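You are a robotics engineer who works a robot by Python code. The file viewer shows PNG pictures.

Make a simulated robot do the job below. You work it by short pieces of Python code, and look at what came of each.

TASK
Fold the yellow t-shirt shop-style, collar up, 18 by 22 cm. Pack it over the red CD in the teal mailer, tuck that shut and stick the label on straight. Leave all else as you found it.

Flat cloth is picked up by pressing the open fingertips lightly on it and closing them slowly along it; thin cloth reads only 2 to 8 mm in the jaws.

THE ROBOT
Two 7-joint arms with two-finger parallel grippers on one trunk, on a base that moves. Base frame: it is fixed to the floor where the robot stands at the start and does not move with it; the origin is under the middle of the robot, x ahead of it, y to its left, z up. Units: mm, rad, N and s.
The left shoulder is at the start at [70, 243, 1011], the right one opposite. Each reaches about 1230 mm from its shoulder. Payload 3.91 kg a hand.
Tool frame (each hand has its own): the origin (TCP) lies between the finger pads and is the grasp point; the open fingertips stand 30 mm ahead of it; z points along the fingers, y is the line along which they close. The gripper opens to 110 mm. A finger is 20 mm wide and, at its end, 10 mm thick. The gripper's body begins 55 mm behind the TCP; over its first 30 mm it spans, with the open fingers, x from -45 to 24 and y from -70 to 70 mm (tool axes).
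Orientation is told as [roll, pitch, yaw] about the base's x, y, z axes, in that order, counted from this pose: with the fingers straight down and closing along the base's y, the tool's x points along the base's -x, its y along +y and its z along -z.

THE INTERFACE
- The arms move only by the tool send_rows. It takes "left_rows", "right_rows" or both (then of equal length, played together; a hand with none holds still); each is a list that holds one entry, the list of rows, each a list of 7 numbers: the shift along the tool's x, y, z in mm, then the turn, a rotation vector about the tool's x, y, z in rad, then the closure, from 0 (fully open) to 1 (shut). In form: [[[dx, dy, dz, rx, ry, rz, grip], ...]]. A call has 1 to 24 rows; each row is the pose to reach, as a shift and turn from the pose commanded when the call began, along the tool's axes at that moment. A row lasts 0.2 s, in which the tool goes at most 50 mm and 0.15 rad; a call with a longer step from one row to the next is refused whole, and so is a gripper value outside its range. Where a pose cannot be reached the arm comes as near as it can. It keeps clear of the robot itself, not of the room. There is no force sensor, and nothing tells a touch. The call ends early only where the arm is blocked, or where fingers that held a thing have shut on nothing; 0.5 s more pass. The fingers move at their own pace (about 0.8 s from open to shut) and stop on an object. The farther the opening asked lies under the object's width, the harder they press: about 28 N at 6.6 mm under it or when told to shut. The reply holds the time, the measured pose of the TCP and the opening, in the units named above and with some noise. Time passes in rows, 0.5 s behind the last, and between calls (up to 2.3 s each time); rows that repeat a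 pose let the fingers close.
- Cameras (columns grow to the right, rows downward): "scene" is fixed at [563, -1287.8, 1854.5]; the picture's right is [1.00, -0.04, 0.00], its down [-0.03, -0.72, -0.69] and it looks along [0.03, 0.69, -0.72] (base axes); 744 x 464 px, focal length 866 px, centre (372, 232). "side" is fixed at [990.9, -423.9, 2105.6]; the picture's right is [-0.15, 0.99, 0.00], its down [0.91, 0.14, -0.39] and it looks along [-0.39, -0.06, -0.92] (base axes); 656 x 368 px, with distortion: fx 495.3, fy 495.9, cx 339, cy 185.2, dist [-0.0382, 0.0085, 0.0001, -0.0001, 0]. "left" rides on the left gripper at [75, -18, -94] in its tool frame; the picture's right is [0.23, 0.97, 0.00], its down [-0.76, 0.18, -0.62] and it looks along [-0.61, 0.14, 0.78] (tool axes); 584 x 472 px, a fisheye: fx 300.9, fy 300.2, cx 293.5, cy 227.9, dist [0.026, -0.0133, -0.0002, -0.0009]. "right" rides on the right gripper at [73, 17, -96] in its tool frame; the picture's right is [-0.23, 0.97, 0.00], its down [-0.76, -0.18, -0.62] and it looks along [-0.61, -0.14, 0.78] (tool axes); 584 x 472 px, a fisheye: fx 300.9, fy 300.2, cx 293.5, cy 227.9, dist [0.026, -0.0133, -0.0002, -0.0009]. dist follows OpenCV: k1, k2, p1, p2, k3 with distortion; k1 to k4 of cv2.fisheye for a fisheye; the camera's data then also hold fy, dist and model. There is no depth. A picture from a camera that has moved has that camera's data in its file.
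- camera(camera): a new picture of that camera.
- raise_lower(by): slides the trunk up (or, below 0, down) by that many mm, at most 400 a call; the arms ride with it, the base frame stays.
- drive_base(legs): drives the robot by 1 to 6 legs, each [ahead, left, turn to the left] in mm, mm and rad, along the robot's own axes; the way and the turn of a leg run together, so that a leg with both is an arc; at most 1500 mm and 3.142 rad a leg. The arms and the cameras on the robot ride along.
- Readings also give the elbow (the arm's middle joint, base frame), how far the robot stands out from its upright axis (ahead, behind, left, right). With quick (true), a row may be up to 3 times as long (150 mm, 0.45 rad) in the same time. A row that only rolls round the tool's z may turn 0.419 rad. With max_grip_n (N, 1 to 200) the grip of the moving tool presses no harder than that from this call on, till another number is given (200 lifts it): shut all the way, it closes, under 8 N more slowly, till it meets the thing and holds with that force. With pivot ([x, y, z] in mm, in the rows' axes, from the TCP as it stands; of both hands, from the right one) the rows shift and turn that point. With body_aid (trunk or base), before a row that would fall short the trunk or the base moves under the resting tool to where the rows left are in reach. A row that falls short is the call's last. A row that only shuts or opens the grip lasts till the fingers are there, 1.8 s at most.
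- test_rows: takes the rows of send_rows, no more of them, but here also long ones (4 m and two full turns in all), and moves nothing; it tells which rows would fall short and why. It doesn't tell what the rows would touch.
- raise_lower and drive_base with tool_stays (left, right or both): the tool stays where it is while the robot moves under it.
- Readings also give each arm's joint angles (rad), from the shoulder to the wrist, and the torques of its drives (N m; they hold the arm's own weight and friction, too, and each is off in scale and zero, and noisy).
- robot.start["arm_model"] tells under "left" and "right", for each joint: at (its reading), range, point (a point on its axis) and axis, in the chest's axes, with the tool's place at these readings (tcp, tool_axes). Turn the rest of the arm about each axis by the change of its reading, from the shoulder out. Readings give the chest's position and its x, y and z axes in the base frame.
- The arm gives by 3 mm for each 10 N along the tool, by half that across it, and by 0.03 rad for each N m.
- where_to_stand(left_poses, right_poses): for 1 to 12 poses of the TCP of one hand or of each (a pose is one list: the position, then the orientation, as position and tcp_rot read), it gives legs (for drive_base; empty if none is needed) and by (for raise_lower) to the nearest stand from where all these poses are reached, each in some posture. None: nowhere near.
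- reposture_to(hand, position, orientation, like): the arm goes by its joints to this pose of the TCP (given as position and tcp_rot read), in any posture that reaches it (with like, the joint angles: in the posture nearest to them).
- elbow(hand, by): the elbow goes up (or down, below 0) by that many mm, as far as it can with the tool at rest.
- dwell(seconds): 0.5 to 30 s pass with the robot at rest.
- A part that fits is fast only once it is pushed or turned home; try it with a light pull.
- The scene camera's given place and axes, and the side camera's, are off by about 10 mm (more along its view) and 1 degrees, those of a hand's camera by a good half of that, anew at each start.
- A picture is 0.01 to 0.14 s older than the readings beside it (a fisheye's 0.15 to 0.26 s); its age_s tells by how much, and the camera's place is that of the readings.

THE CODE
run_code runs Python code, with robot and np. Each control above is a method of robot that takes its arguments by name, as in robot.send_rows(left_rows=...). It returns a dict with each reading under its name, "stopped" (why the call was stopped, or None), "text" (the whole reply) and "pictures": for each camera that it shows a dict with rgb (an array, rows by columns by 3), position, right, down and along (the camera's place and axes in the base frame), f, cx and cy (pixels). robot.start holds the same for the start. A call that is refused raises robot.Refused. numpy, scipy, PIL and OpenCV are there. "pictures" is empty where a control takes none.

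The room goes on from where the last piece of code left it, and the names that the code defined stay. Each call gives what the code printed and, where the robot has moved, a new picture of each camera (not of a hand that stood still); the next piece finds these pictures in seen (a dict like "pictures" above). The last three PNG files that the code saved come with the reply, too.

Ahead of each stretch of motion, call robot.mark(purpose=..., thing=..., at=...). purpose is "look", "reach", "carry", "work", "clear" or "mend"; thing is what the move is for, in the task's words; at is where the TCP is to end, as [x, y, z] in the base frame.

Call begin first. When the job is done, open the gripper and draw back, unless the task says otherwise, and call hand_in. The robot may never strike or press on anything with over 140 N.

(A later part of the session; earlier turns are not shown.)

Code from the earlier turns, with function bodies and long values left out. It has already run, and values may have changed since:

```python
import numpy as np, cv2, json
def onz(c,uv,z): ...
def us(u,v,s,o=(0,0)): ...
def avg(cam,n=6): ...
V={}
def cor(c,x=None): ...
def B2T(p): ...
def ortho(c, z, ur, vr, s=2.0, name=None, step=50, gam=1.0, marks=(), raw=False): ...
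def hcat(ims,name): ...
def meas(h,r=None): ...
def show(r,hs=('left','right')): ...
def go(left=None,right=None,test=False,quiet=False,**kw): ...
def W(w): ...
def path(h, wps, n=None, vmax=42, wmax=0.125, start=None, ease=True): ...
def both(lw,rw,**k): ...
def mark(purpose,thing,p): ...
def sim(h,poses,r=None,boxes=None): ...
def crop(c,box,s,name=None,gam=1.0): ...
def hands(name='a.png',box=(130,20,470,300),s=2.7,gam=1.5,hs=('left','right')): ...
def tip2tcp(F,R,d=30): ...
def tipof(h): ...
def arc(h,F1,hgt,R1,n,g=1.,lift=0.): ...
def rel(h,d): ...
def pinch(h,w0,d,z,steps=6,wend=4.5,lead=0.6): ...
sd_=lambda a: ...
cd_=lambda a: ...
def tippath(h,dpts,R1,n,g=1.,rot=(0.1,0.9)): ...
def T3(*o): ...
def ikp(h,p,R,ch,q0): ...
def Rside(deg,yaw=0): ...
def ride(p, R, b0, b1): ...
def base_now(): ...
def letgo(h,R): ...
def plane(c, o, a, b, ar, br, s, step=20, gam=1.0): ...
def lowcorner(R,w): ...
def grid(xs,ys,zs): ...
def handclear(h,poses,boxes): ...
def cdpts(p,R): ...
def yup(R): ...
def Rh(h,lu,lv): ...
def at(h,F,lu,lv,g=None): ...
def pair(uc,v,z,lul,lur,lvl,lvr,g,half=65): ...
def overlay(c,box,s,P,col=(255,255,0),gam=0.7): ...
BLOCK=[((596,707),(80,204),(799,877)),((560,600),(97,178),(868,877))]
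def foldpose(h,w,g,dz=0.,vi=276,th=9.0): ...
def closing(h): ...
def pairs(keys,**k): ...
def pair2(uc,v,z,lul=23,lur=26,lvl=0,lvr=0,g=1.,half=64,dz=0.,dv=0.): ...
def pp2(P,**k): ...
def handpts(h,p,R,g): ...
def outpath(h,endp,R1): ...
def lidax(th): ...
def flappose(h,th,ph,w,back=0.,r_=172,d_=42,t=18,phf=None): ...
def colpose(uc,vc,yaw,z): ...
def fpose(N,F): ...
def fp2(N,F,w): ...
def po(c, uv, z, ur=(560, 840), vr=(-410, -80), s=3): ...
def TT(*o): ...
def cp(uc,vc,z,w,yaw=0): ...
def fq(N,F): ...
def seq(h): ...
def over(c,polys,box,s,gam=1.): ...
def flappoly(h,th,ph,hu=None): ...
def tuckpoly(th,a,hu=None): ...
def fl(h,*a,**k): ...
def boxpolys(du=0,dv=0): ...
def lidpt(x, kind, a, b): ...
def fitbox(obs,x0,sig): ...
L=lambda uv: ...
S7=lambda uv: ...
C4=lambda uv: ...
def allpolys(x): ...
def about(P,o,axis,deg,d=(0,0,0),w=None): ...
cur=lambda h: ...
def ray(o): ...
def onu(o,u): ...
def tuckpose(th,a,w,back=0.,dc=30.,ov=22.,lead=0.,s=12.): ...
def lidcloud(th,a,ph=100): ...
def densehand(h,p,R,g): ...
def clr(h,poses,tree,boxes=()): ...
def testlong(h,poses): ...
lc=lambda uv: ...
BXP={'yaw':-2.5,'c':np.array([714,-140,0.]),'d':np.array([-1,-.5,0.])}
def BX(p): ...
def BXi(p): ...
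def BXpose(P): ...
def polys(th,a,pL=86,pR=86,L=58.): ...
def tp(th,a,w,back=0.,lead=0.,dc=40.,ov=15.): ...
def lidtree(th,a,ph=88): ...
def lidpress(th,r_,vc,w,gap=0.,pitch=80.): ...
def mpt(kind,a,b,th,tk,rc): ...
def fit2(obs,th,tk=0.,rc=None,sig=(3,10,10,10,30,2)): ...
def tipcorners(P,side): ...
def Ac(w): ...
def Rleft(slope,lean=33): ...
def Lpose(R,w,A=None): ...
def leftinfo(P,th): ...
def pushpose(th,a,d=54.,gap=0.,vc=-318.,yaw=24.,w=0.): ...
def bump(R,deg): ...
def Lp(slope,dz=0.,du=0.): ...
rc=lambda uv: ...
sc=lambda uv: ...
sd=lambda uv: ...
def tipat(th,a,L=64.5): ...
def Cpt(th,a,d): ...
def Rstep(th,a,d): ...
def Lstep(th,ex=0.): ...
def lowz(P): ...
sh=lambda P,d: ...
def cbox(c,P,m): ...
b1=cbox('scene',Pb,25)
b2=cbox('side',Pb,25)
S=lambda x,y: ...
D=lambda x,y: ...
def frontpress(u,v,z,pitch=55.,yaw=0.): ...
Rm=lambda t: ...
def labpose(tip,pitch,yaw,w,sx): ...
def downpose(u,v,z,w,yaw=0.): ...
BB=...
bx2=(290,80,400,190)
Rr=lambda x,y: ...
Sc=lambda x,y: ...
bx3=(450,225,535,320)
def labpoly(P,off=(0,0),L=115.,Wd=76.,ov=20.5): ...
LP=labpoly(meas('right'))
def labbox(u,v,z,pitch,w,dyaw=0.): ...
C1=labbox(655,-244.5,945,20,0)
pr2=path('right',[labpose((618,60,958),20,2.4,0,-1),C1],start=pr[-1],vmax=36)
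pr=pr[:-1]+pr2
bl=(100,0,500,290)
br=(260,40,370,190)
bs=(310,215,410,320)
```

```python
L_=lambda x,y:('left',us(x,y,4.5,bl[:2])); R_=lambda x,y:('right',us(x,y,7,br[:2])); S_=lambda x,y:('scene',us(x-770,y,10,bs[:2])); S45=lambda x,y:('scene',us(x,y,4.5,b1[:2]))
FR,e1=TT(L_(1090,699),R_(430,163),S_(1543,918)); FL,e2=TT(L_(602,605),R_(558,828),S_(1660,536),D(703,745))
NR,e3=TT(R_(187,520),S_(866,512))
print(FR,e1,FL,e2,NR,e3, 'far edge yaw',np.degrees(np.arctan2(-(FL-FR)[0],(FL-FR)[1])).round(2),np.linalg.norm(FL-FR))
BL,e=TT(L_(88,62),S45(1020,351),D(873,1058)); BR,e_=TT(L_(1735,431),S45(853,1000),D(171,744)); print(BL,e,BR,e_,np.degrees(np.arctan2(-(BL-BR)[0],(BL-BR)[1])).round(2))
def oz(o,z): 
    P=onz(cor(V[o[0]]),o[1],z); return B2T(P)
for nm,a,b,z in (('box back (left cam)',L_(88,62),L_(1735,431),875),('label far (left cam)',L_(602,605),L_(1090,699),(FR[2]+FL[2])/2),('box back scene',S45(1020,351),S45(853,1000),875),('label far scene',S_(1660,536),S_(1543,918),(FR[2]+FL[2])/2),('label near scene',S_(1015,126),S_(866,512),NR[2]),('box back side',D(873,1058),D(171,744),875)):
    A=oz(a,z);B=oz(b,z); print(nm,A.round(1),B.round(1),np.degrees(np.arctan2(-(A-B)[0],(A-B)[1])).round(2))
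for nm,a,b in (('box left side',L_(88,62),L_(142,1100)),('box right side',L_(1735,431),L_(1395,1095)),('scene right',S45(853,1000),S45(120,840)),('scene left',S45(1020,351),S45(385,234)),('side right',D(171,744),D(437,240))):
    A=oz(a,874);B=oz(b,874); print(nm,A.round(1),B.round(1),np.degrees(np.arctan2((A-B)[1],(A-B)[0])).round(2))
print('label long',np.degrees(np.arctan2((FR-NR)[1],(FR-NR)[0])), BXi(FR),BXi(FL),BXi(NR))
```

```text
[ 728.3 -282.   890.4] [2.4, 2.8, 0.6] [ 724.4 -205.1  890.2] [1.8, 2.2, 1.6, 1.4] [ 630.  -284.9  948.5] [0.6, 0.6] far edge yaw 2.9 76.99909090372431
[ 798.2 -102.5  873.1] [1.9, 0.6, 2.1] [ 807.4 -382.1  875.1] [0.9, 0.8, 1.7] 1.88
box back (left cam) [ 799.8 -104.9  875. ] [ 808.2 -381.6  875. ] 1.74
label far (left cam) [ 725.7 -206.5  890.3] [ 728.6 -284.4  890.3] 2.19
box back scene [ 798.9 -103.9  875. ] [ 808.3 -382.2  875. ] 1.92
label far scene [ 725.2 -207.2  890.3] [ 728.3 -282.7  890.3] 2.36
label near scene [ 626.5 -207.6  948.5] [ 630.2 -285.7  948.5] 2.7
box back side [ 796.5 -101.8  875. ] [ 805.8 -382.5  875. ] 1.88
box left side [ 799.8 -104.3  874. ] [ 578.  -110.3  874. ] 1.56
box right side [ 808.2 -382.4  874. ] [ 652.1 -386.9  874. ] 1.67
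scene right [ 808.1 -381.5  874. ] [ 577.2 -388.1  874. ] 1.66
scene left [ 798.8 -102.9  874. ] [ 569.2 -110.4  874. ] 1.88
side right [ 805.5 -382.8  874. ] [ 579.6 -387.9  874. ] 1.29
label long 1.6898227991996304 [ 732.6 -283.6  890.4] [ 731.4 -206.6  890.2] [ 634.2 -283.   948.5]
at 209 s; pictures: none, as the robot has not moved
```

```python
BXP['yaw']=1.75; BXP['d']=np.array([-9.2,-0.35,0])
dy=-0.15; vc=-245
K=[labbox(675,vc,935,20,0,dy),labbox(675,vc,929,20,0,dy),labbox(666.5,vc,915,20,0,dy),labbox(661,vc,900,20,0,dy),labbox(659.2,vc,888,20,0,dy)]
pr=path('right',K,vmax=9)
LT=downpose(738,vc,890,40)
pl=[cur('left')]*2+path('left',[LT],n=len(pr)-2)
print(len(pr),handclear('right',pr,[((573,806),(-390,-100),(799,874))])); print(go(left=pl,right=pr,test=True))
mark('carry','label',K[-1][0]); r=go(left=pl,right=pr)
for c in ('scene','side','left','right'): V[c],_=avg(c,4)
crop(V['scene'],b1,4.5,'a.png',gam=1.2)
hcat([crop(V['left'],(0,0,584,472),1.6,gam=1.2),crop(V['right'],(0,0,584,472),1.6,gam=1.2)],'c.png')
```

```text
10 [44, 38, 33, 25, 20, 17, 16, 16, 8, 4]
every row is in reach
left p [ 732.2 -244.5  920.4] d [0.2 0.1 0.4] da 0.4 w 41.4 q [1.1, 0.0, -1.61, 1.34, 1.12, -1.42, -1.74] elb [ 594.  236. 1205.] clr 1282 tq [39.42, -4.28, 20.16, 3.8, -0.04, -0.03, 0.18]
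right p [ 625.  -247.5  897.9] d [-0.1  0.2 -0.4] da 0.2 w 0.0 q [0.28, 1.02, -1.2, 2.1, -0.73, -1.02, 0.17] elb [ 216. -658. 1153.] clr 1041 tq [13.1, 20.92, 14.03, 8.34, -1.05, -0.54, 0.22]
t 211.8
at 212 s; pictures: scene, right, left, side, a.png, c.png
```

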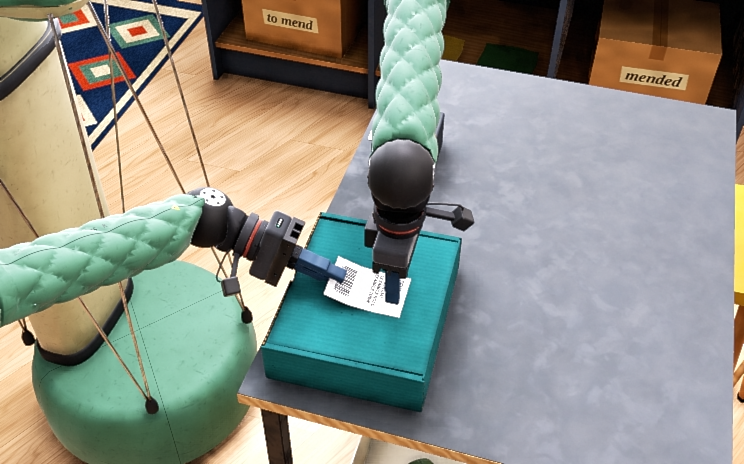

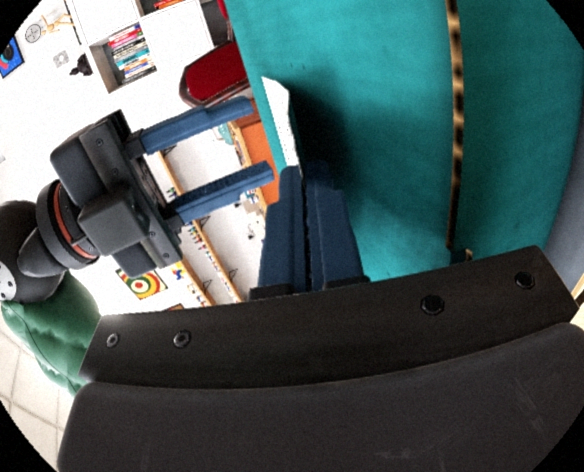

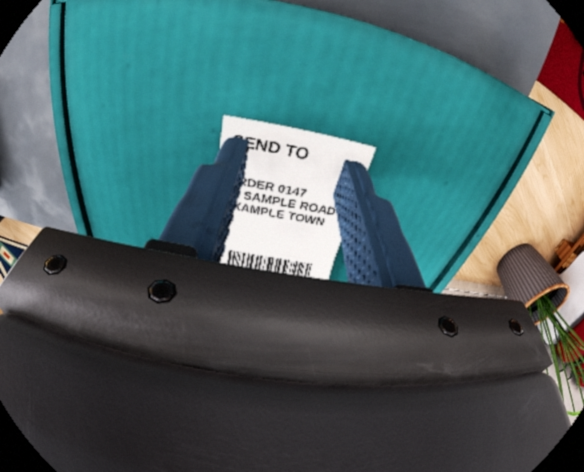

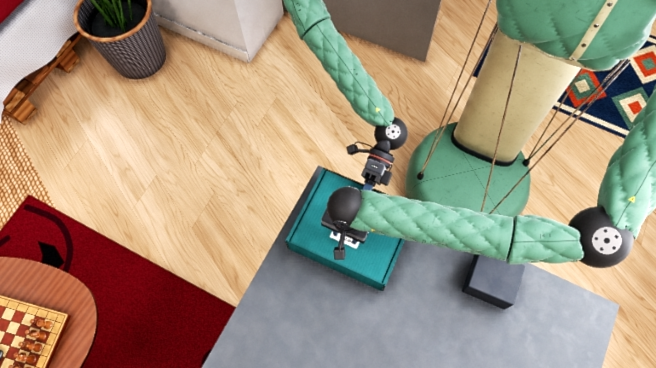

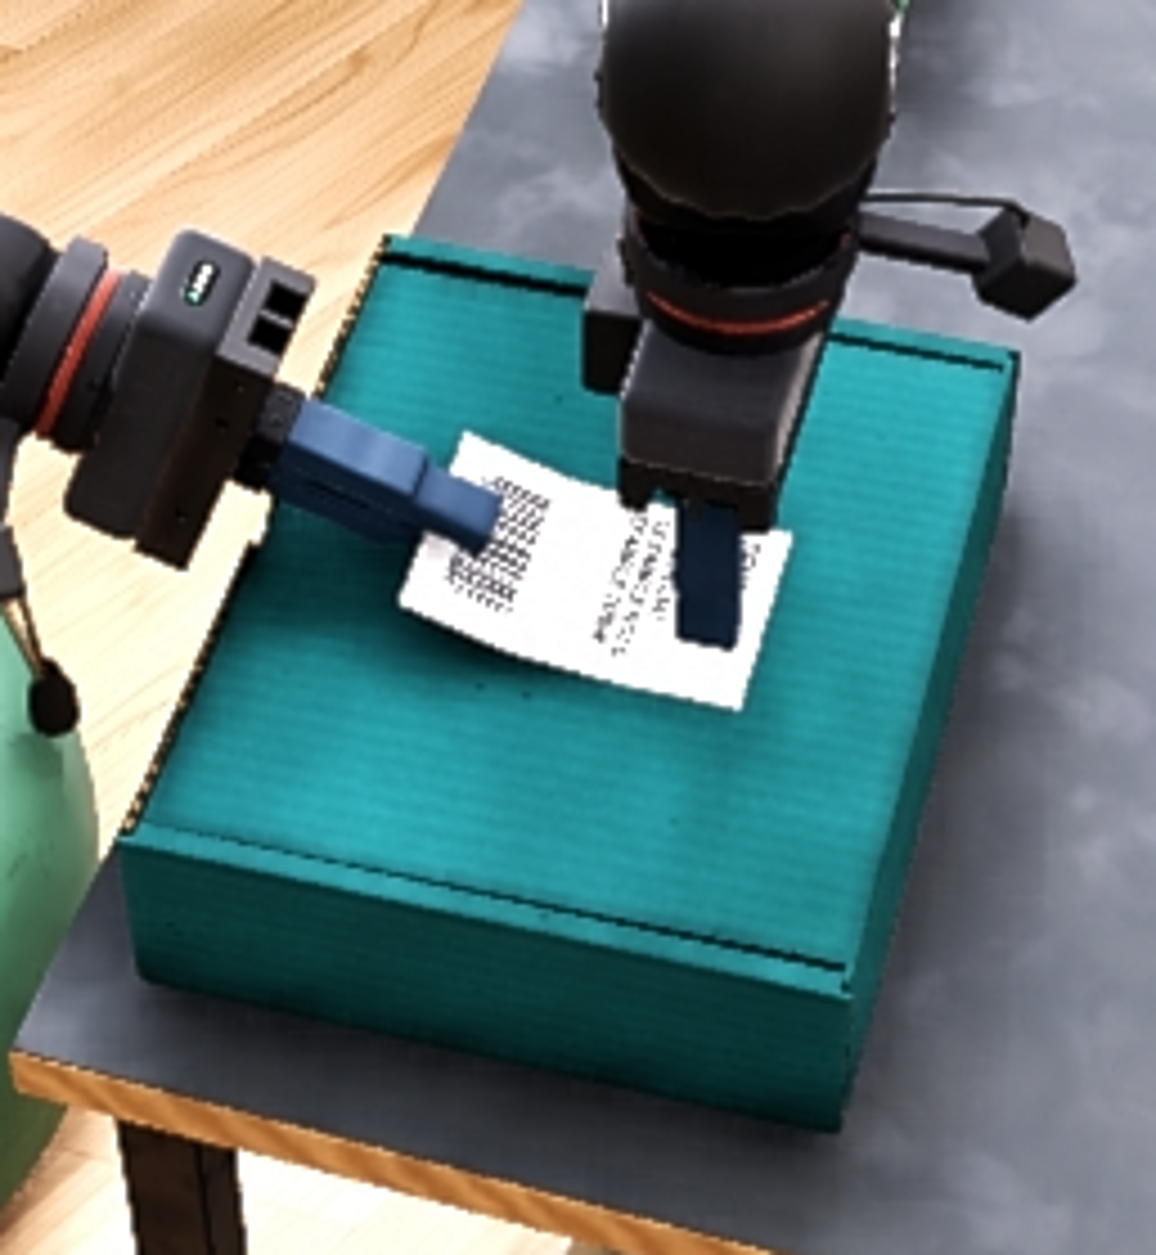

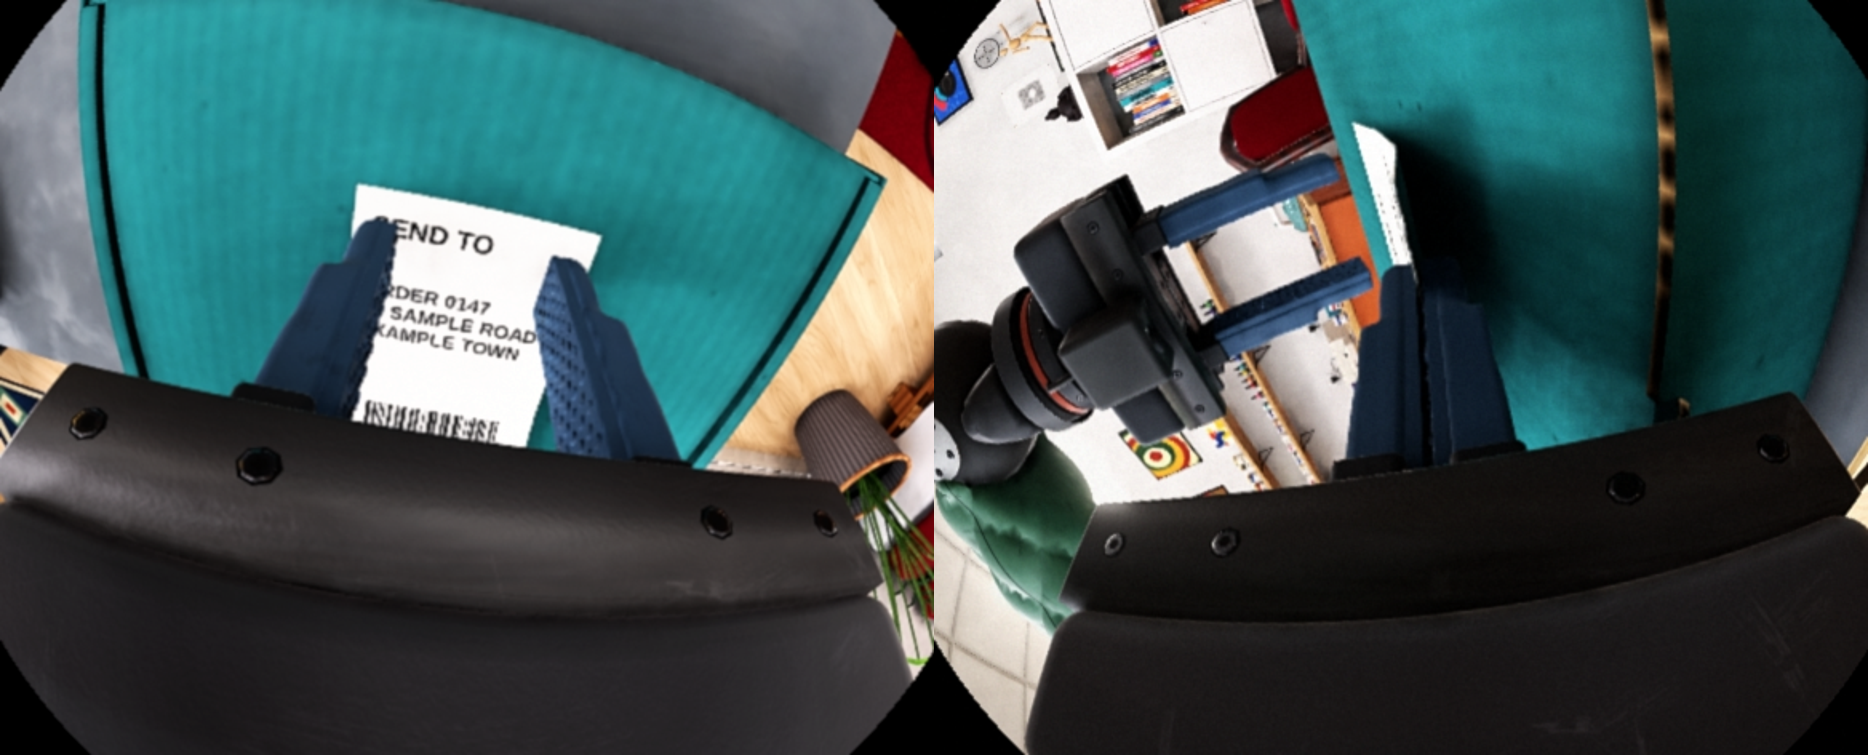

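```python
L16=lambda x,y:('left',us(x,y,1.6)); R16=lambda x,y:('right',us(x-934,y,1.6))
FR,e1=TT(L16(601,236),R16(1352,121),S45(741,711)); FL,e2=TT(L16(357,183),S45(793,532)); print(BXi(FR),e1,BXi(FL),e2)
for nm,a,b,z in (('label far left cam',L16(357,183),L16(601,236),875),('box back',L16(83,-2),L16(886,179),875),('label far scene',S45(793,532),S45(741,711),875),('near scene',S45(465,431),S45(398,603),894.5)):
    A=oz(a,z);B=oz(b,z); print(nm,BXi(A).round(1),BXi(B).round(1),np.degrees(np.arctan2(-(A-B)[0],(A-B)[1])).round(2))
```

```text
[ 751.6 -284.3  873.1] [1.5, 1.7, 0.7] [ 752.4 -209.7  876.5] [0.5, 0.5]
label far left cam [ 752.4 -209.6  875. ] [ 751.9 -285.1  875. ] 1.38
box back [ 808.7 -108.8  875. ] [ 809.2 -383.3  875. ] 1.84
label far scene [ 751.7 -208.1  875. ] [ 752.5 -286.3  875. ] 2.33
near scene [ 639.5 -209.3  894.5] [ 639.7 -286.7  894.5] 1.91
at 212 s; pictures: none, as the robot has not moved
```

```python
LP0=downpose(738,vc,871.8,40)
pl=path('left',[LP0],n=4)
Pa=labbox(659.9,vc,891.5,20,0,dy); Pb_=labbox(659.9,vc,891.5,20,13,dy)
pr=[cur('right')]*4+[Pa,Pb_]
pr+=path('right',[labbox(634,vc,900,20,13,dy),labbox(608,vc,896,20,13,dy),labbox(606,vc,885,20,13,dy)],start=Pb_,vmax=14)
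print(len(pr),handclear('right',pr,[((573,806),(-390,-100),(799,872))])); print(go(left=pl,right=pr,test=True))
mark('work','label',LP0[0]); r=go(left=pl,right=pr)
for c in ('scene','side','left','right'): V[c],_=avg(c,4)
crop(V['scene'],b1,4.5,'a.png',gam=1.2)
hcat([crop(V['left'],(0,0,584,472),1.6,gam=1.2),crop(V['right'],(0,0,584,472),1.6,gam=1.0)],'c.png')
```

```text
12 [6, 6, 6, 6, 10, 3, 7, 11, 12, 10, 4, 0]
every row is in reach
left p [ 732.3 -245.3  905.2] d [ 0.3 -0.8  3.4] da 0.3 w 41.4 q [1.09, -0.0, -1.62, 1.31, 1.11, -1.4, -1.75] elb [ 590.  232. 1198.] clr 1270 tq [36.36, -4.81, 17.56, 2.63, -0.19, 0.46, 0.09]
right p [ 571.6 -248.8  896.7] d [-0.3  0.6  1.4] da 0.5 w 12.0 q [0.22, 1.05, -1.22, 2.16, -0.82, -1.07, 0.22] elb [ 192. -668. 1161.] clr 1019 tq [8.74, 23.51, 10.86, 6.85, 0.21, -0.37, 0.17]
t 214.8
at 215 s; pictures: scene, right, left, side, a.png, c.png
```

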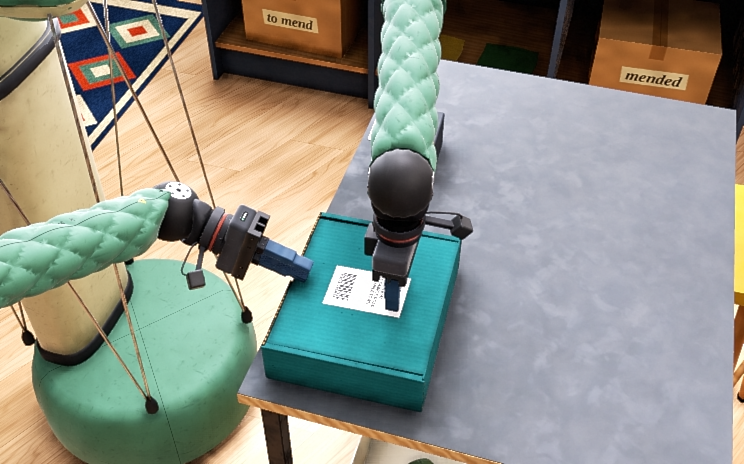

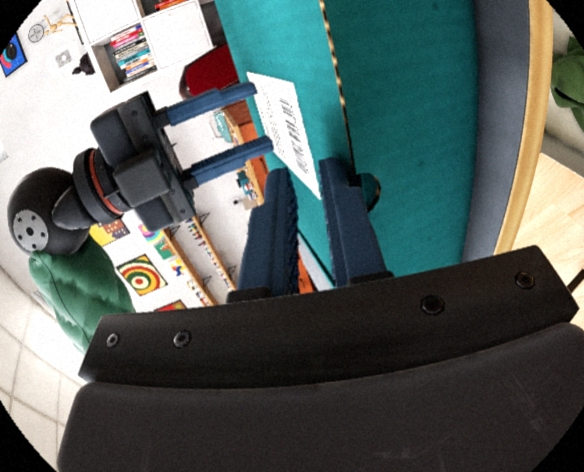

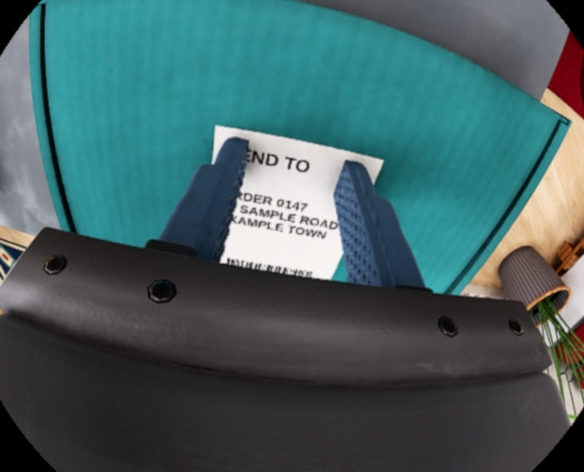

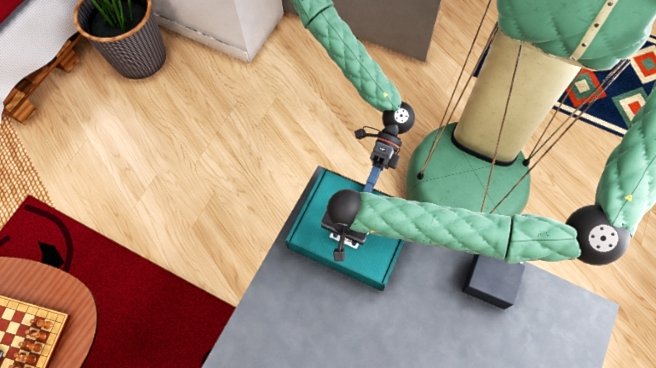

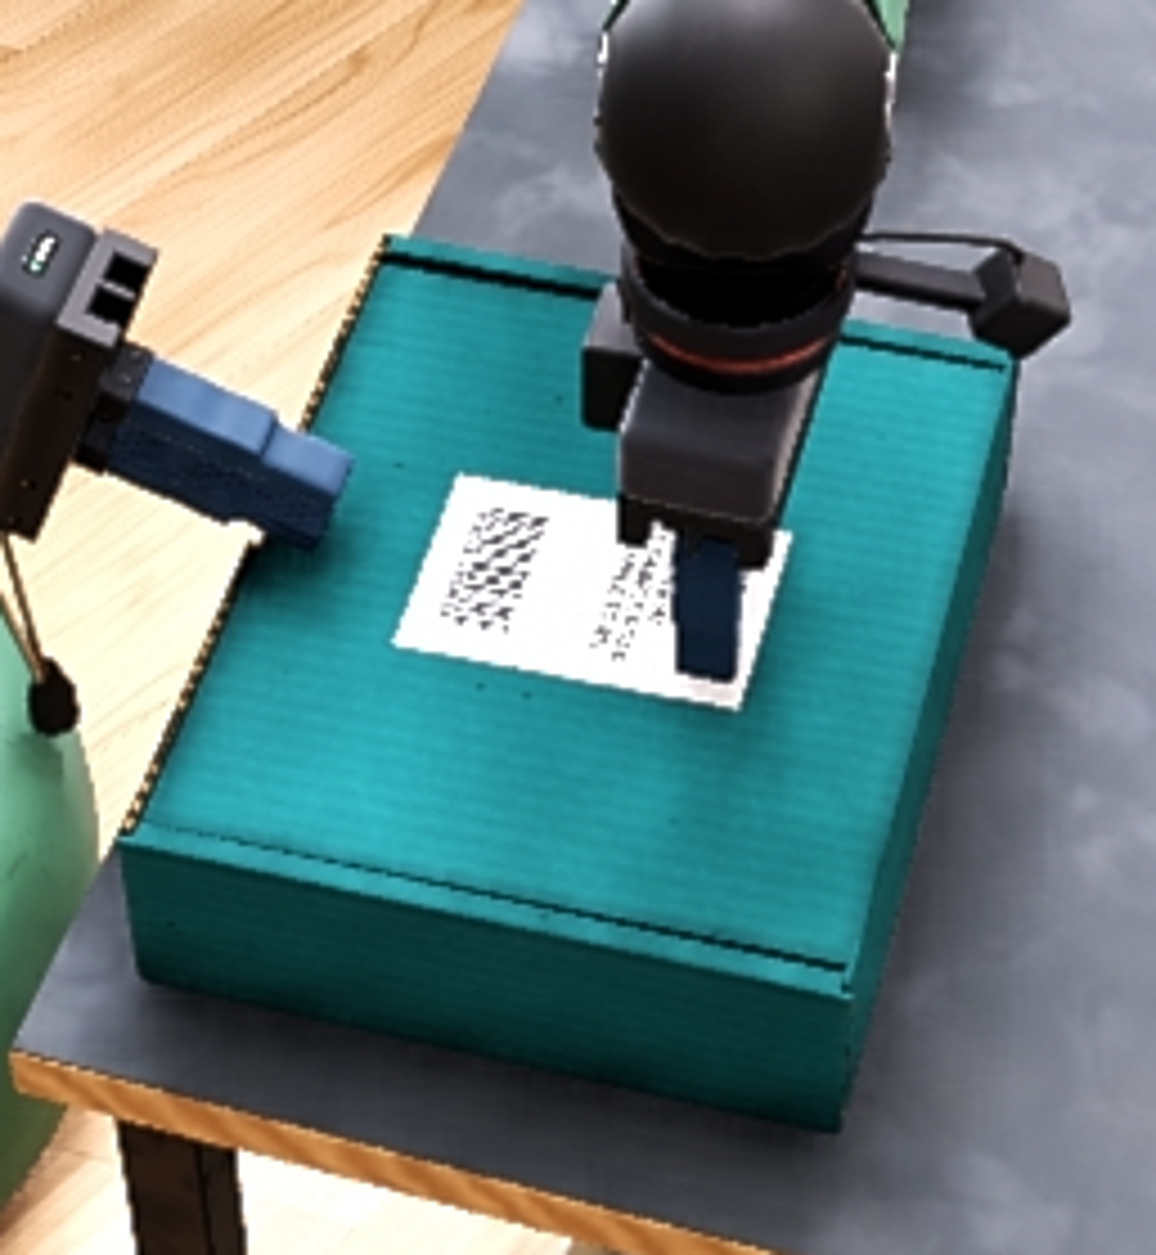

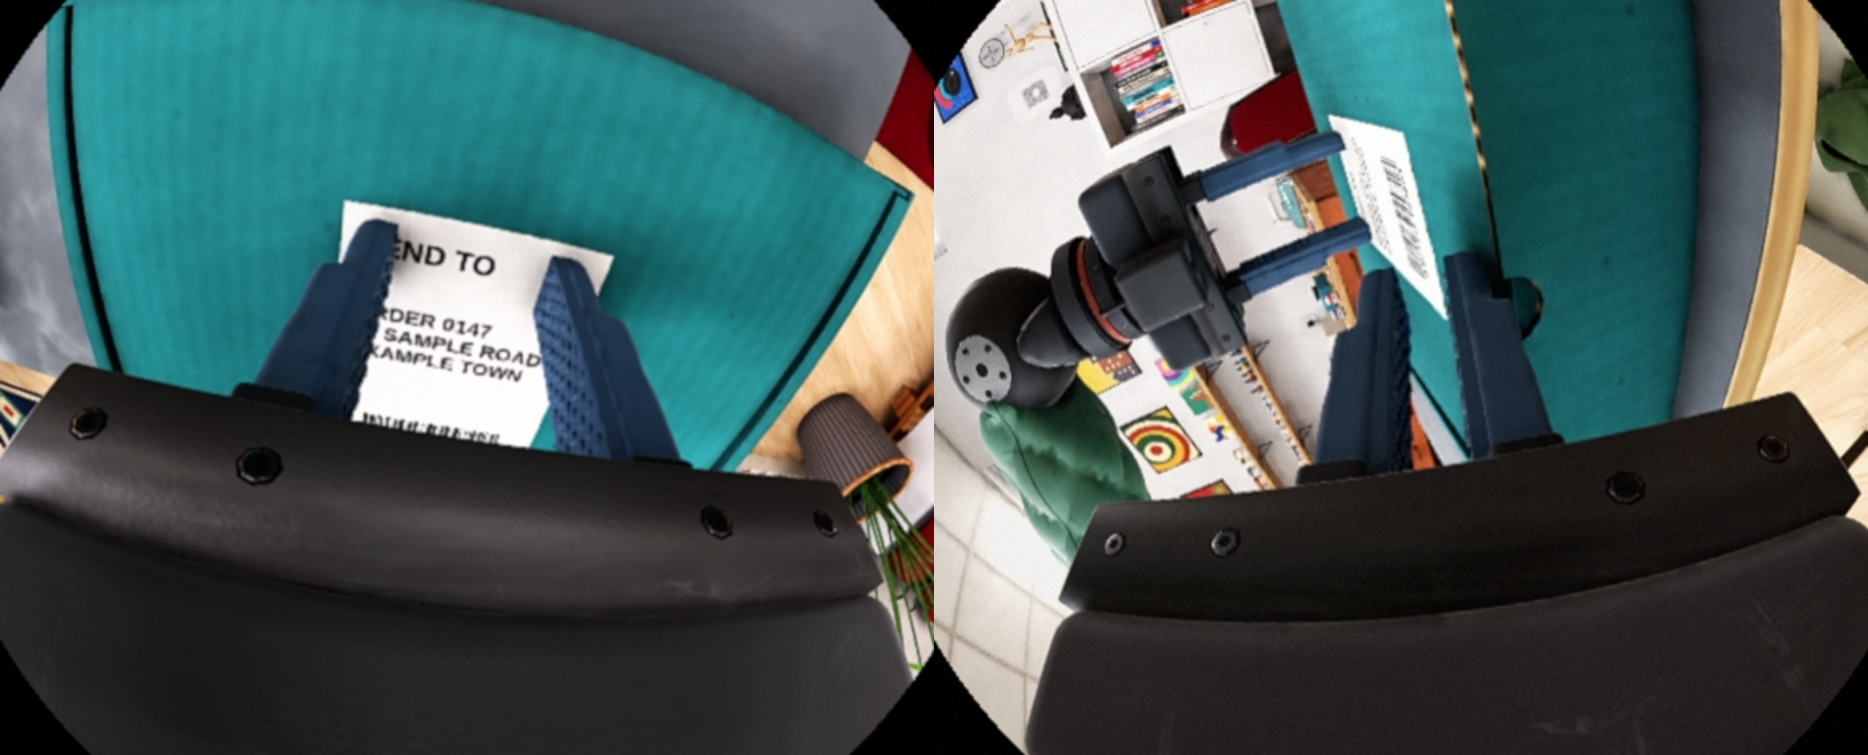

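```python
zl=lambda u:875.2-0.021*(738-u)
def rub(u,w,d=2.8): return downpose(u,vc,zl(u)-d,w)
pl=path('left',[rub(708,40)],n=4)
pr=[labbox(606,vc,884.2,20,13,dy)]
mark('work','label',pl[-1][0]); r=go(left=pl,right=pr)
for c in ('scene','left','right'): V[c],_=avg(c,4)
crop(V['scene'],b1,4.5,'a.png',gam=1.2)
```

```text
left p [ 703.3 -245.9  904.6] d [ 1.3 -0.4  2.8] da 0.3 w 41.4 q [1.08, 0.01, -1.63, 1.38, 1.08, -1.42, -1.69] elb [ 588.  239. 1192.] clr 1259 tq [33.37, -5.52, 16.35, 4.06, 0.86, 0.09, 0.18]
right p [ 570.6 -248.7  896.2] d [-1.3  0.7  1.7] da 0.5 w 12.0 q [0.22, 1.05, -1.22, 2.16, -0.82, -1.08, 0.22] elb [ 191. -668. 1161.] clr 1018 tq [8.52, 22.43, 9.98, 5.02, 0.25, -0.1, 0.16]
t 215.9
at 216 s; pictures: scene, left, side, a.png
```

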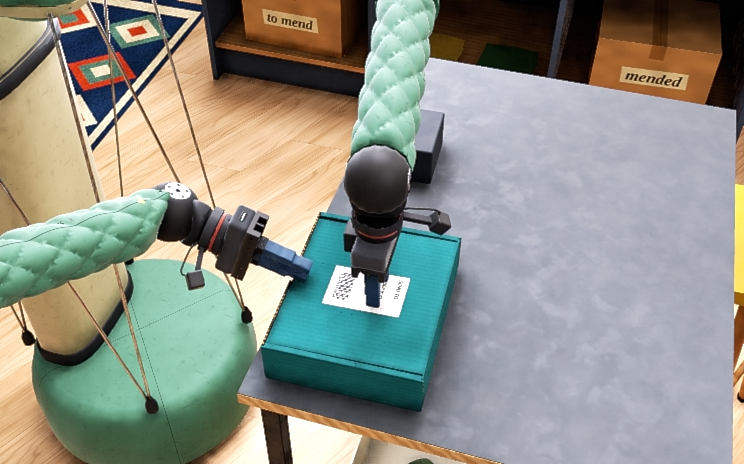

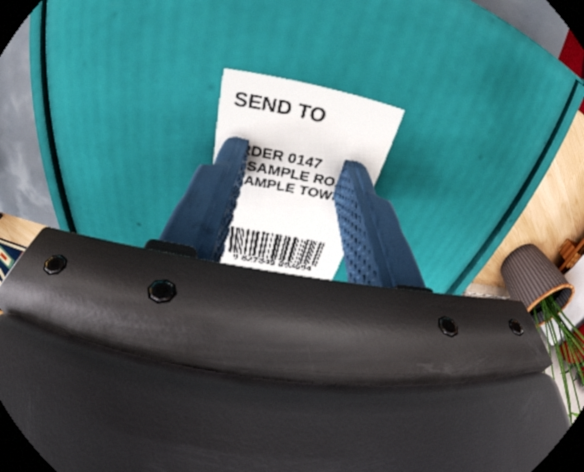

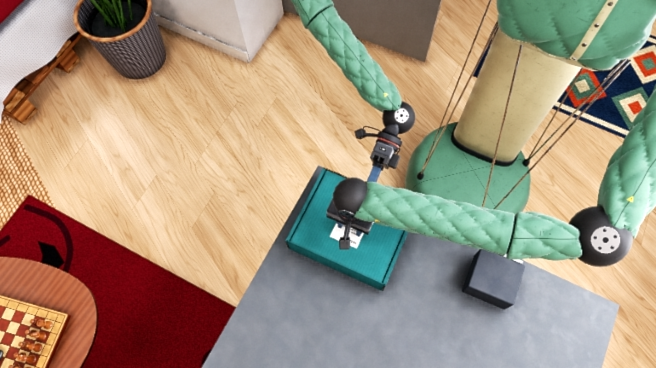

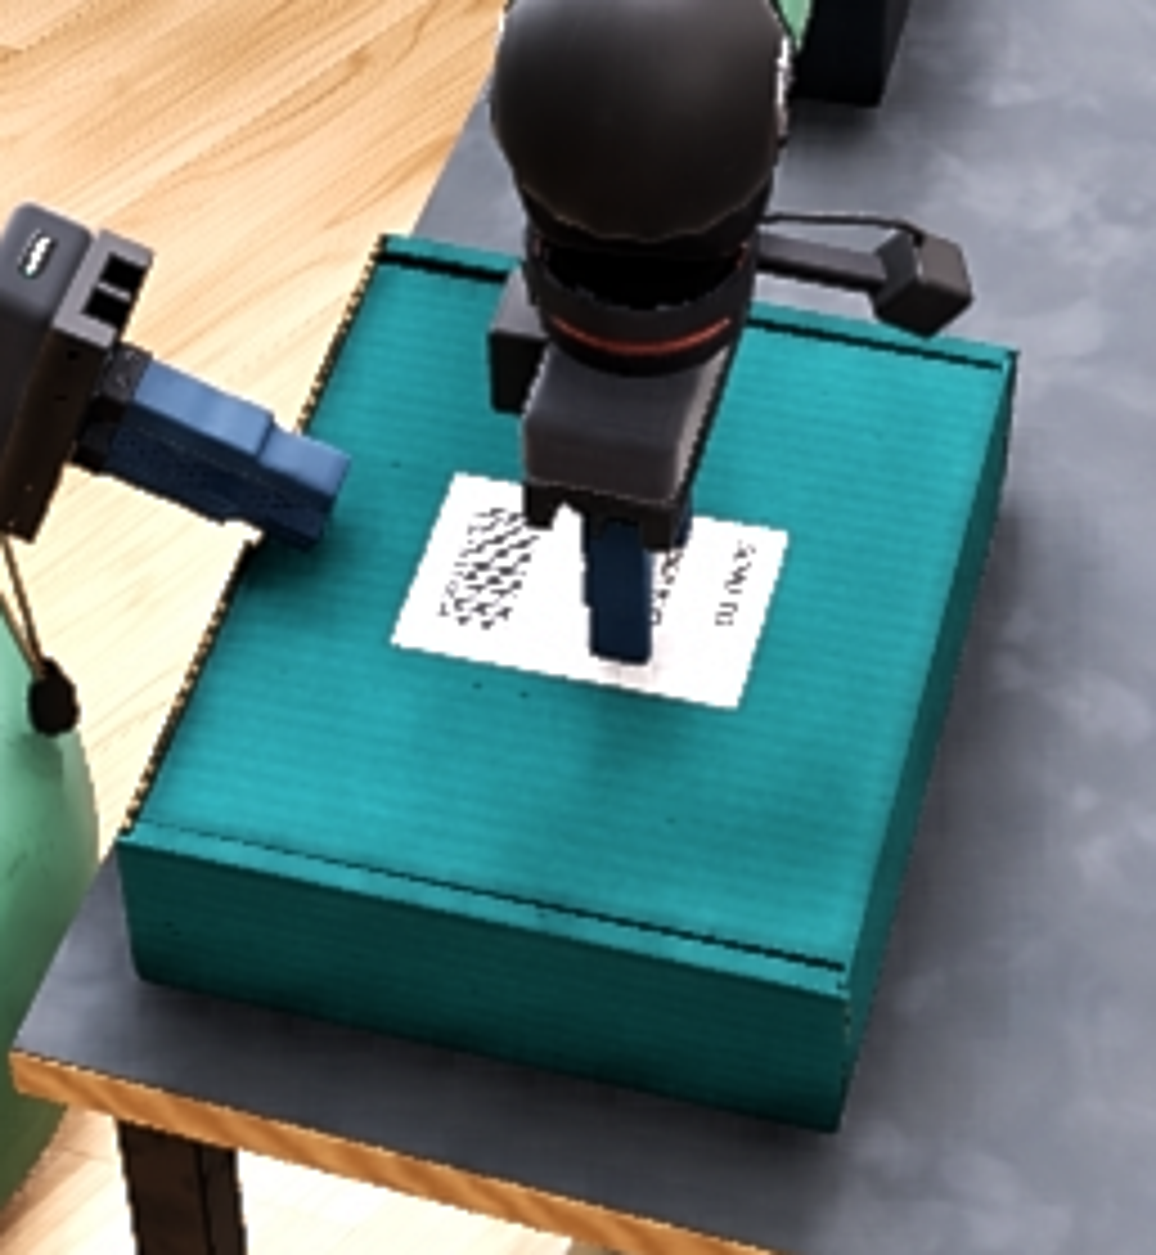

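```python
A=path('left',[rub(646,40,3.0)],n=8)
up=rub(646,40,-4); up0=rub(646,0,-4); dn=rub(646,0,3.0)
B=[A[-1],up,up0,dn]+path('left',[rub(744,0,3.0)],start=dn,n=11)
pl=A+B; print(len(pl),go(left=pl,test=True))
mark('work','label',pl[-1][0]); r=go(left=pl); show(r)
for c in ('scene','left','right'): V[c],_=avg(c,4)
crop(V['scene'],b1,4.5,'a.png',gam=1.2)
hcat([crop(V['left'],(0,0,584,472),1.6,gam=1.2),crop(V['right'],(150,0,450,300),2.5,gam=1.0)],'c.png')
```

```text
23 every row is in reach
left p [ 738.  -244.7  905.3] d [ 0.1 -0.3  3. ] da 0.4 w 0.0 q [1.09, -0.01, -1.61, 1.29, 1.12, -1.4, -1.77] elb [ 590.  230. 1198.] clr 1273 tq [38.13, -3.15, 17.91, 1.04, -0.82, 0.45, 0.24]
t 221.3
left p [ 738.  -244.7  905.3] d [ 0.1 -0.3  3. ] da 0.4 w 0.0 q [1.09, -0.01, -1.61, 1.29, 1.12, -1.4, -1.77] elb [ 590.  230. 1198.] clr 1273 tq [38.13, -3.15, 17.91, 1.04, -0.82, 0.45, 0.24]
right p [ 573.  -249.3  896.1] d [1.1 0.1 1.6] da 0.7 w 11.7 q [0.22, 1.05, -1.22, 2.15, -0.82, -1.07, 0.22] elb [ 192. -668. 1161.] clr 1018 tq [6.82, 22.41, 6.2, 6.95, 0.46, -0.05, 0.14]
t 221.3
at 221 s; pictures: scene, left, side, a.png, c.png
```

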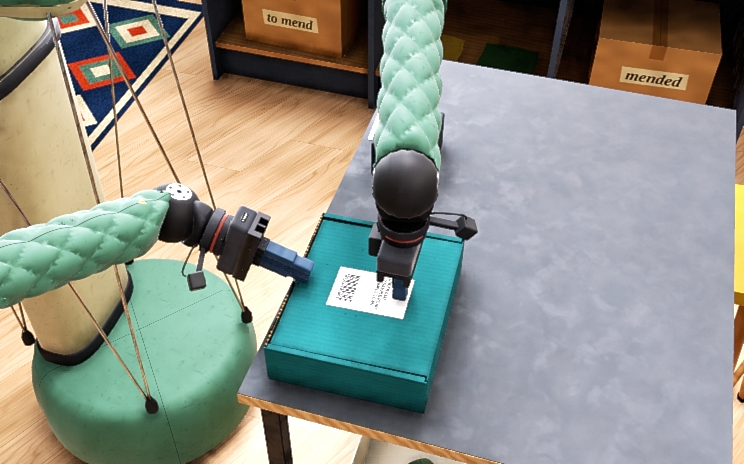

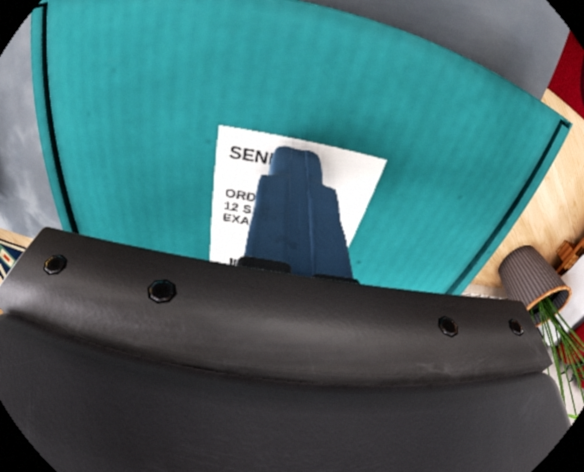

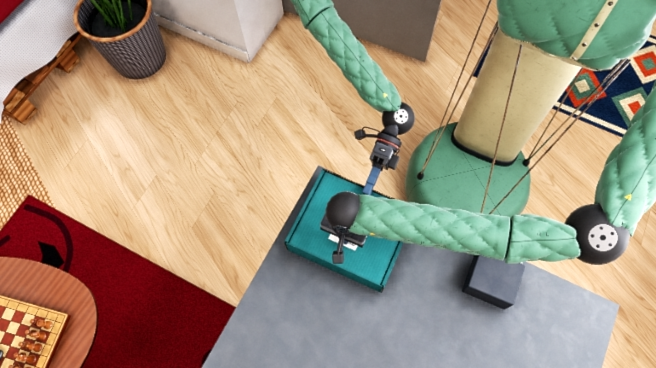

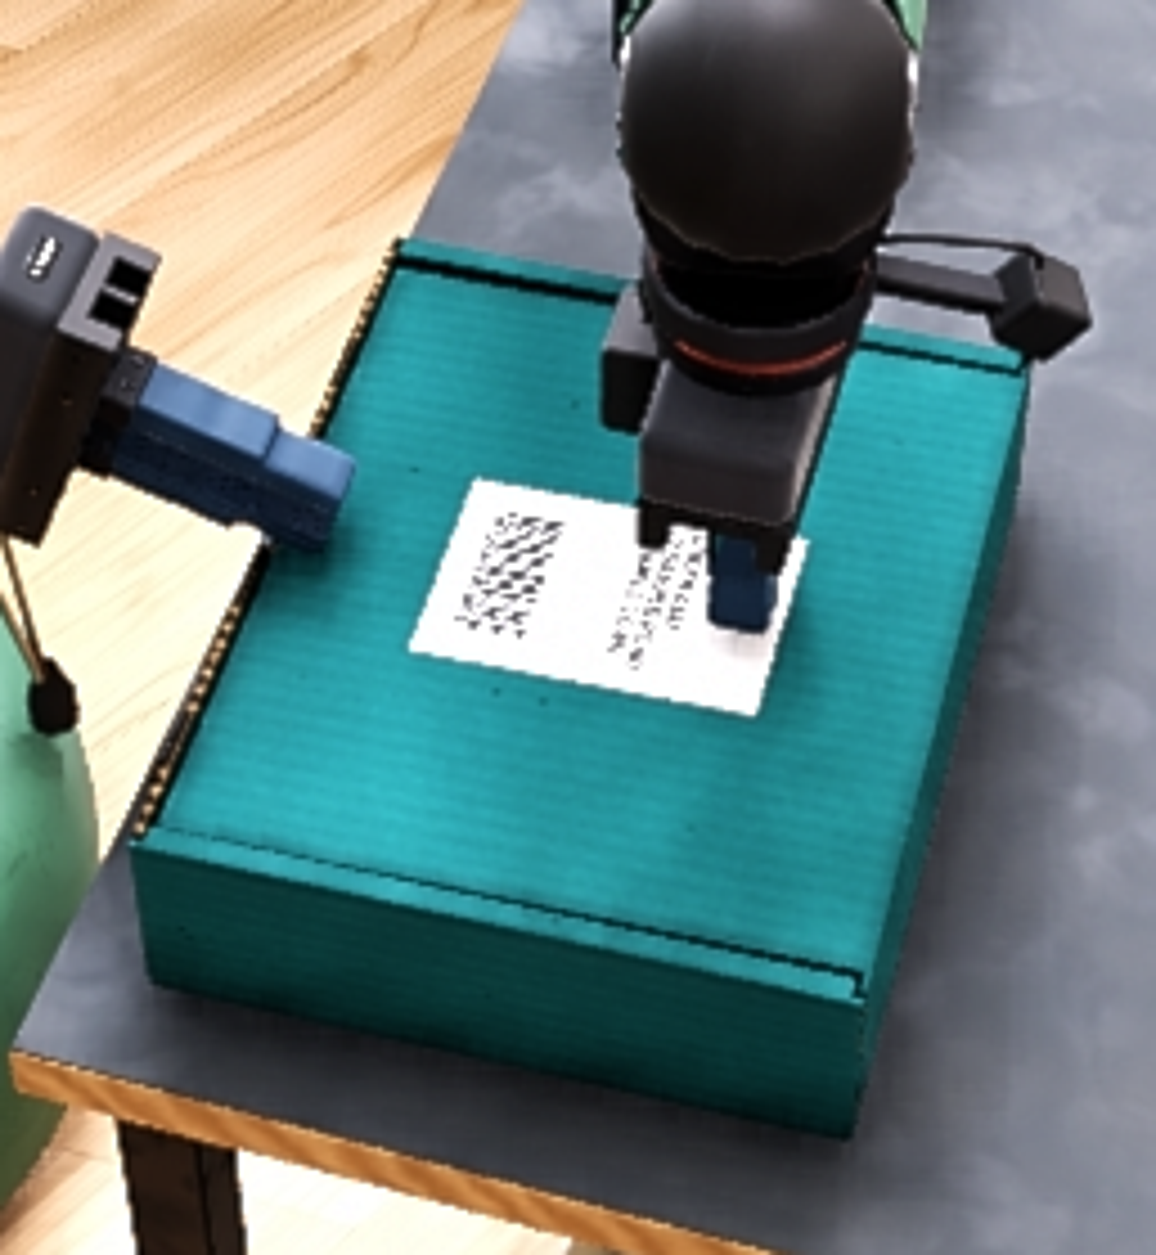

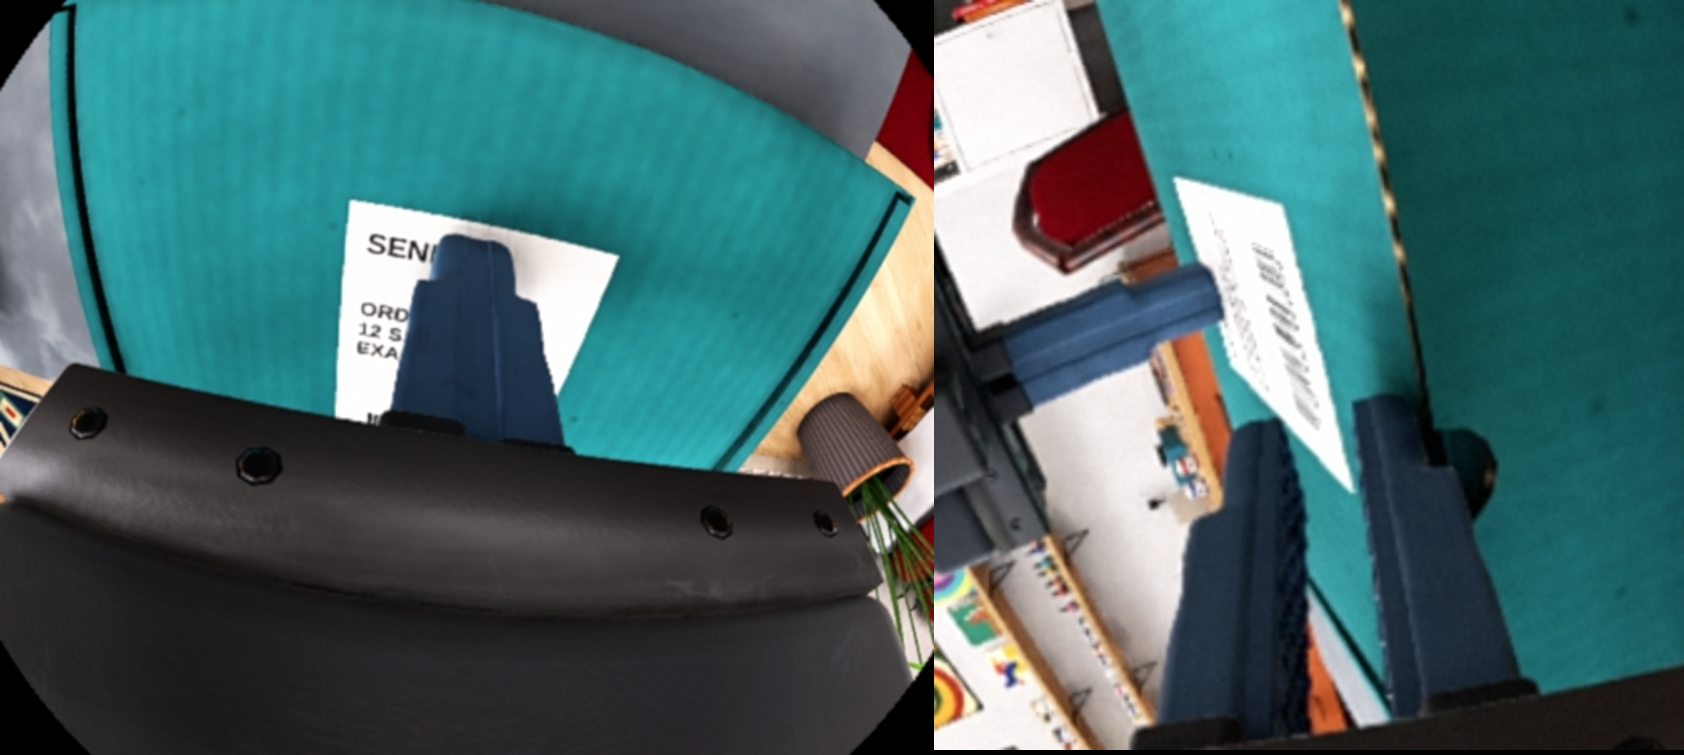

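```python
Pl=cur('left'); Pr=cur('right')
lw=[sh(Pl,(0,0,25)),(Pl[0]+[-25,70,110],Pl[1],W(70)),(Pl[0]+[-80,210,150],Pl[1],0.)]
rw=[sh(Pr,(-4,0,22)),(Pr[0]+[-50,-15,70],Pr[1],W(50)),(Pr[0]+[-110,-50,110],Pr[1],0.)]
pl,pr=both(lw,rw); print(len(pl),handclear('left',pl,BB+BLOCK),handclear('right',pr,[((573,812),(-390,-100),(799,872))])); sim('left',pl); sim('right',pr)
t=go(left=pl,right=pr,test=True); print(t)
if t.startswith('every'):
    mark('clear','teal mailer',pl[-1][0]); r=go(left=pl,right=pr)
    for c in ('scene','side','left','right'): V[c],_=avg(c,8)
    crop(V['scene'],b1,4.5,'a.png',gam=1.2)
    ortho(V['side'],874,(540,850),(-420,-70),s=3.5,name='b.png',step=0)
    hcat([crop(V['left'],(0,0,584,472),1.6,gam=1.2),crop(V['right'],(0,0,584,472),1.6,gam=1.0)],'c.png')
```

```text
8 [17, 54, 87, 108, 124, 136, 143, 144] [10, 27, 39, 57, 74, 93, 112, 121]
sim left clr 1283 err 0 [1.18, 0.43, -1.55, 1.92, 1.2, -1.56, -1.63] [ 581.  460. 1261.]
sim right clr 1028 err 0 [0.12, 1.33, -1.24, 2.45, -0.87, -1.18, 0.28] [ 147. -734. 1286.]
every row is in reach
left p [ 657.7  -34.2 1053.7] d [-0.3  0.2  1.4] da 0.2 w 109.7 q [1.19, 0.44, -1.54, 1.95, 1.19, -1.57, -1.61] elb [ 581.  465. 1262.] clr 1354 tq [36.93, 1.5, 21.19, 2.38, 0.04, -0.14, 0.06]
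right p [ 460.  -299.  1004.2] d [-1.9  0.4 -0.3] da 0.4 w 109.7 q [0.1, 1.33, -1.24, 2.46, -0.9, -1.19, 0.29] elb [ 142. -732. 1290.] clr 1096 tq [6.04, 27.64, 8.91, 9.71, -1.13, -0.49, 0.21]
t 224.0
at 224 s; pictures: scene, right, left, side, a.png, b.png, c.png
```

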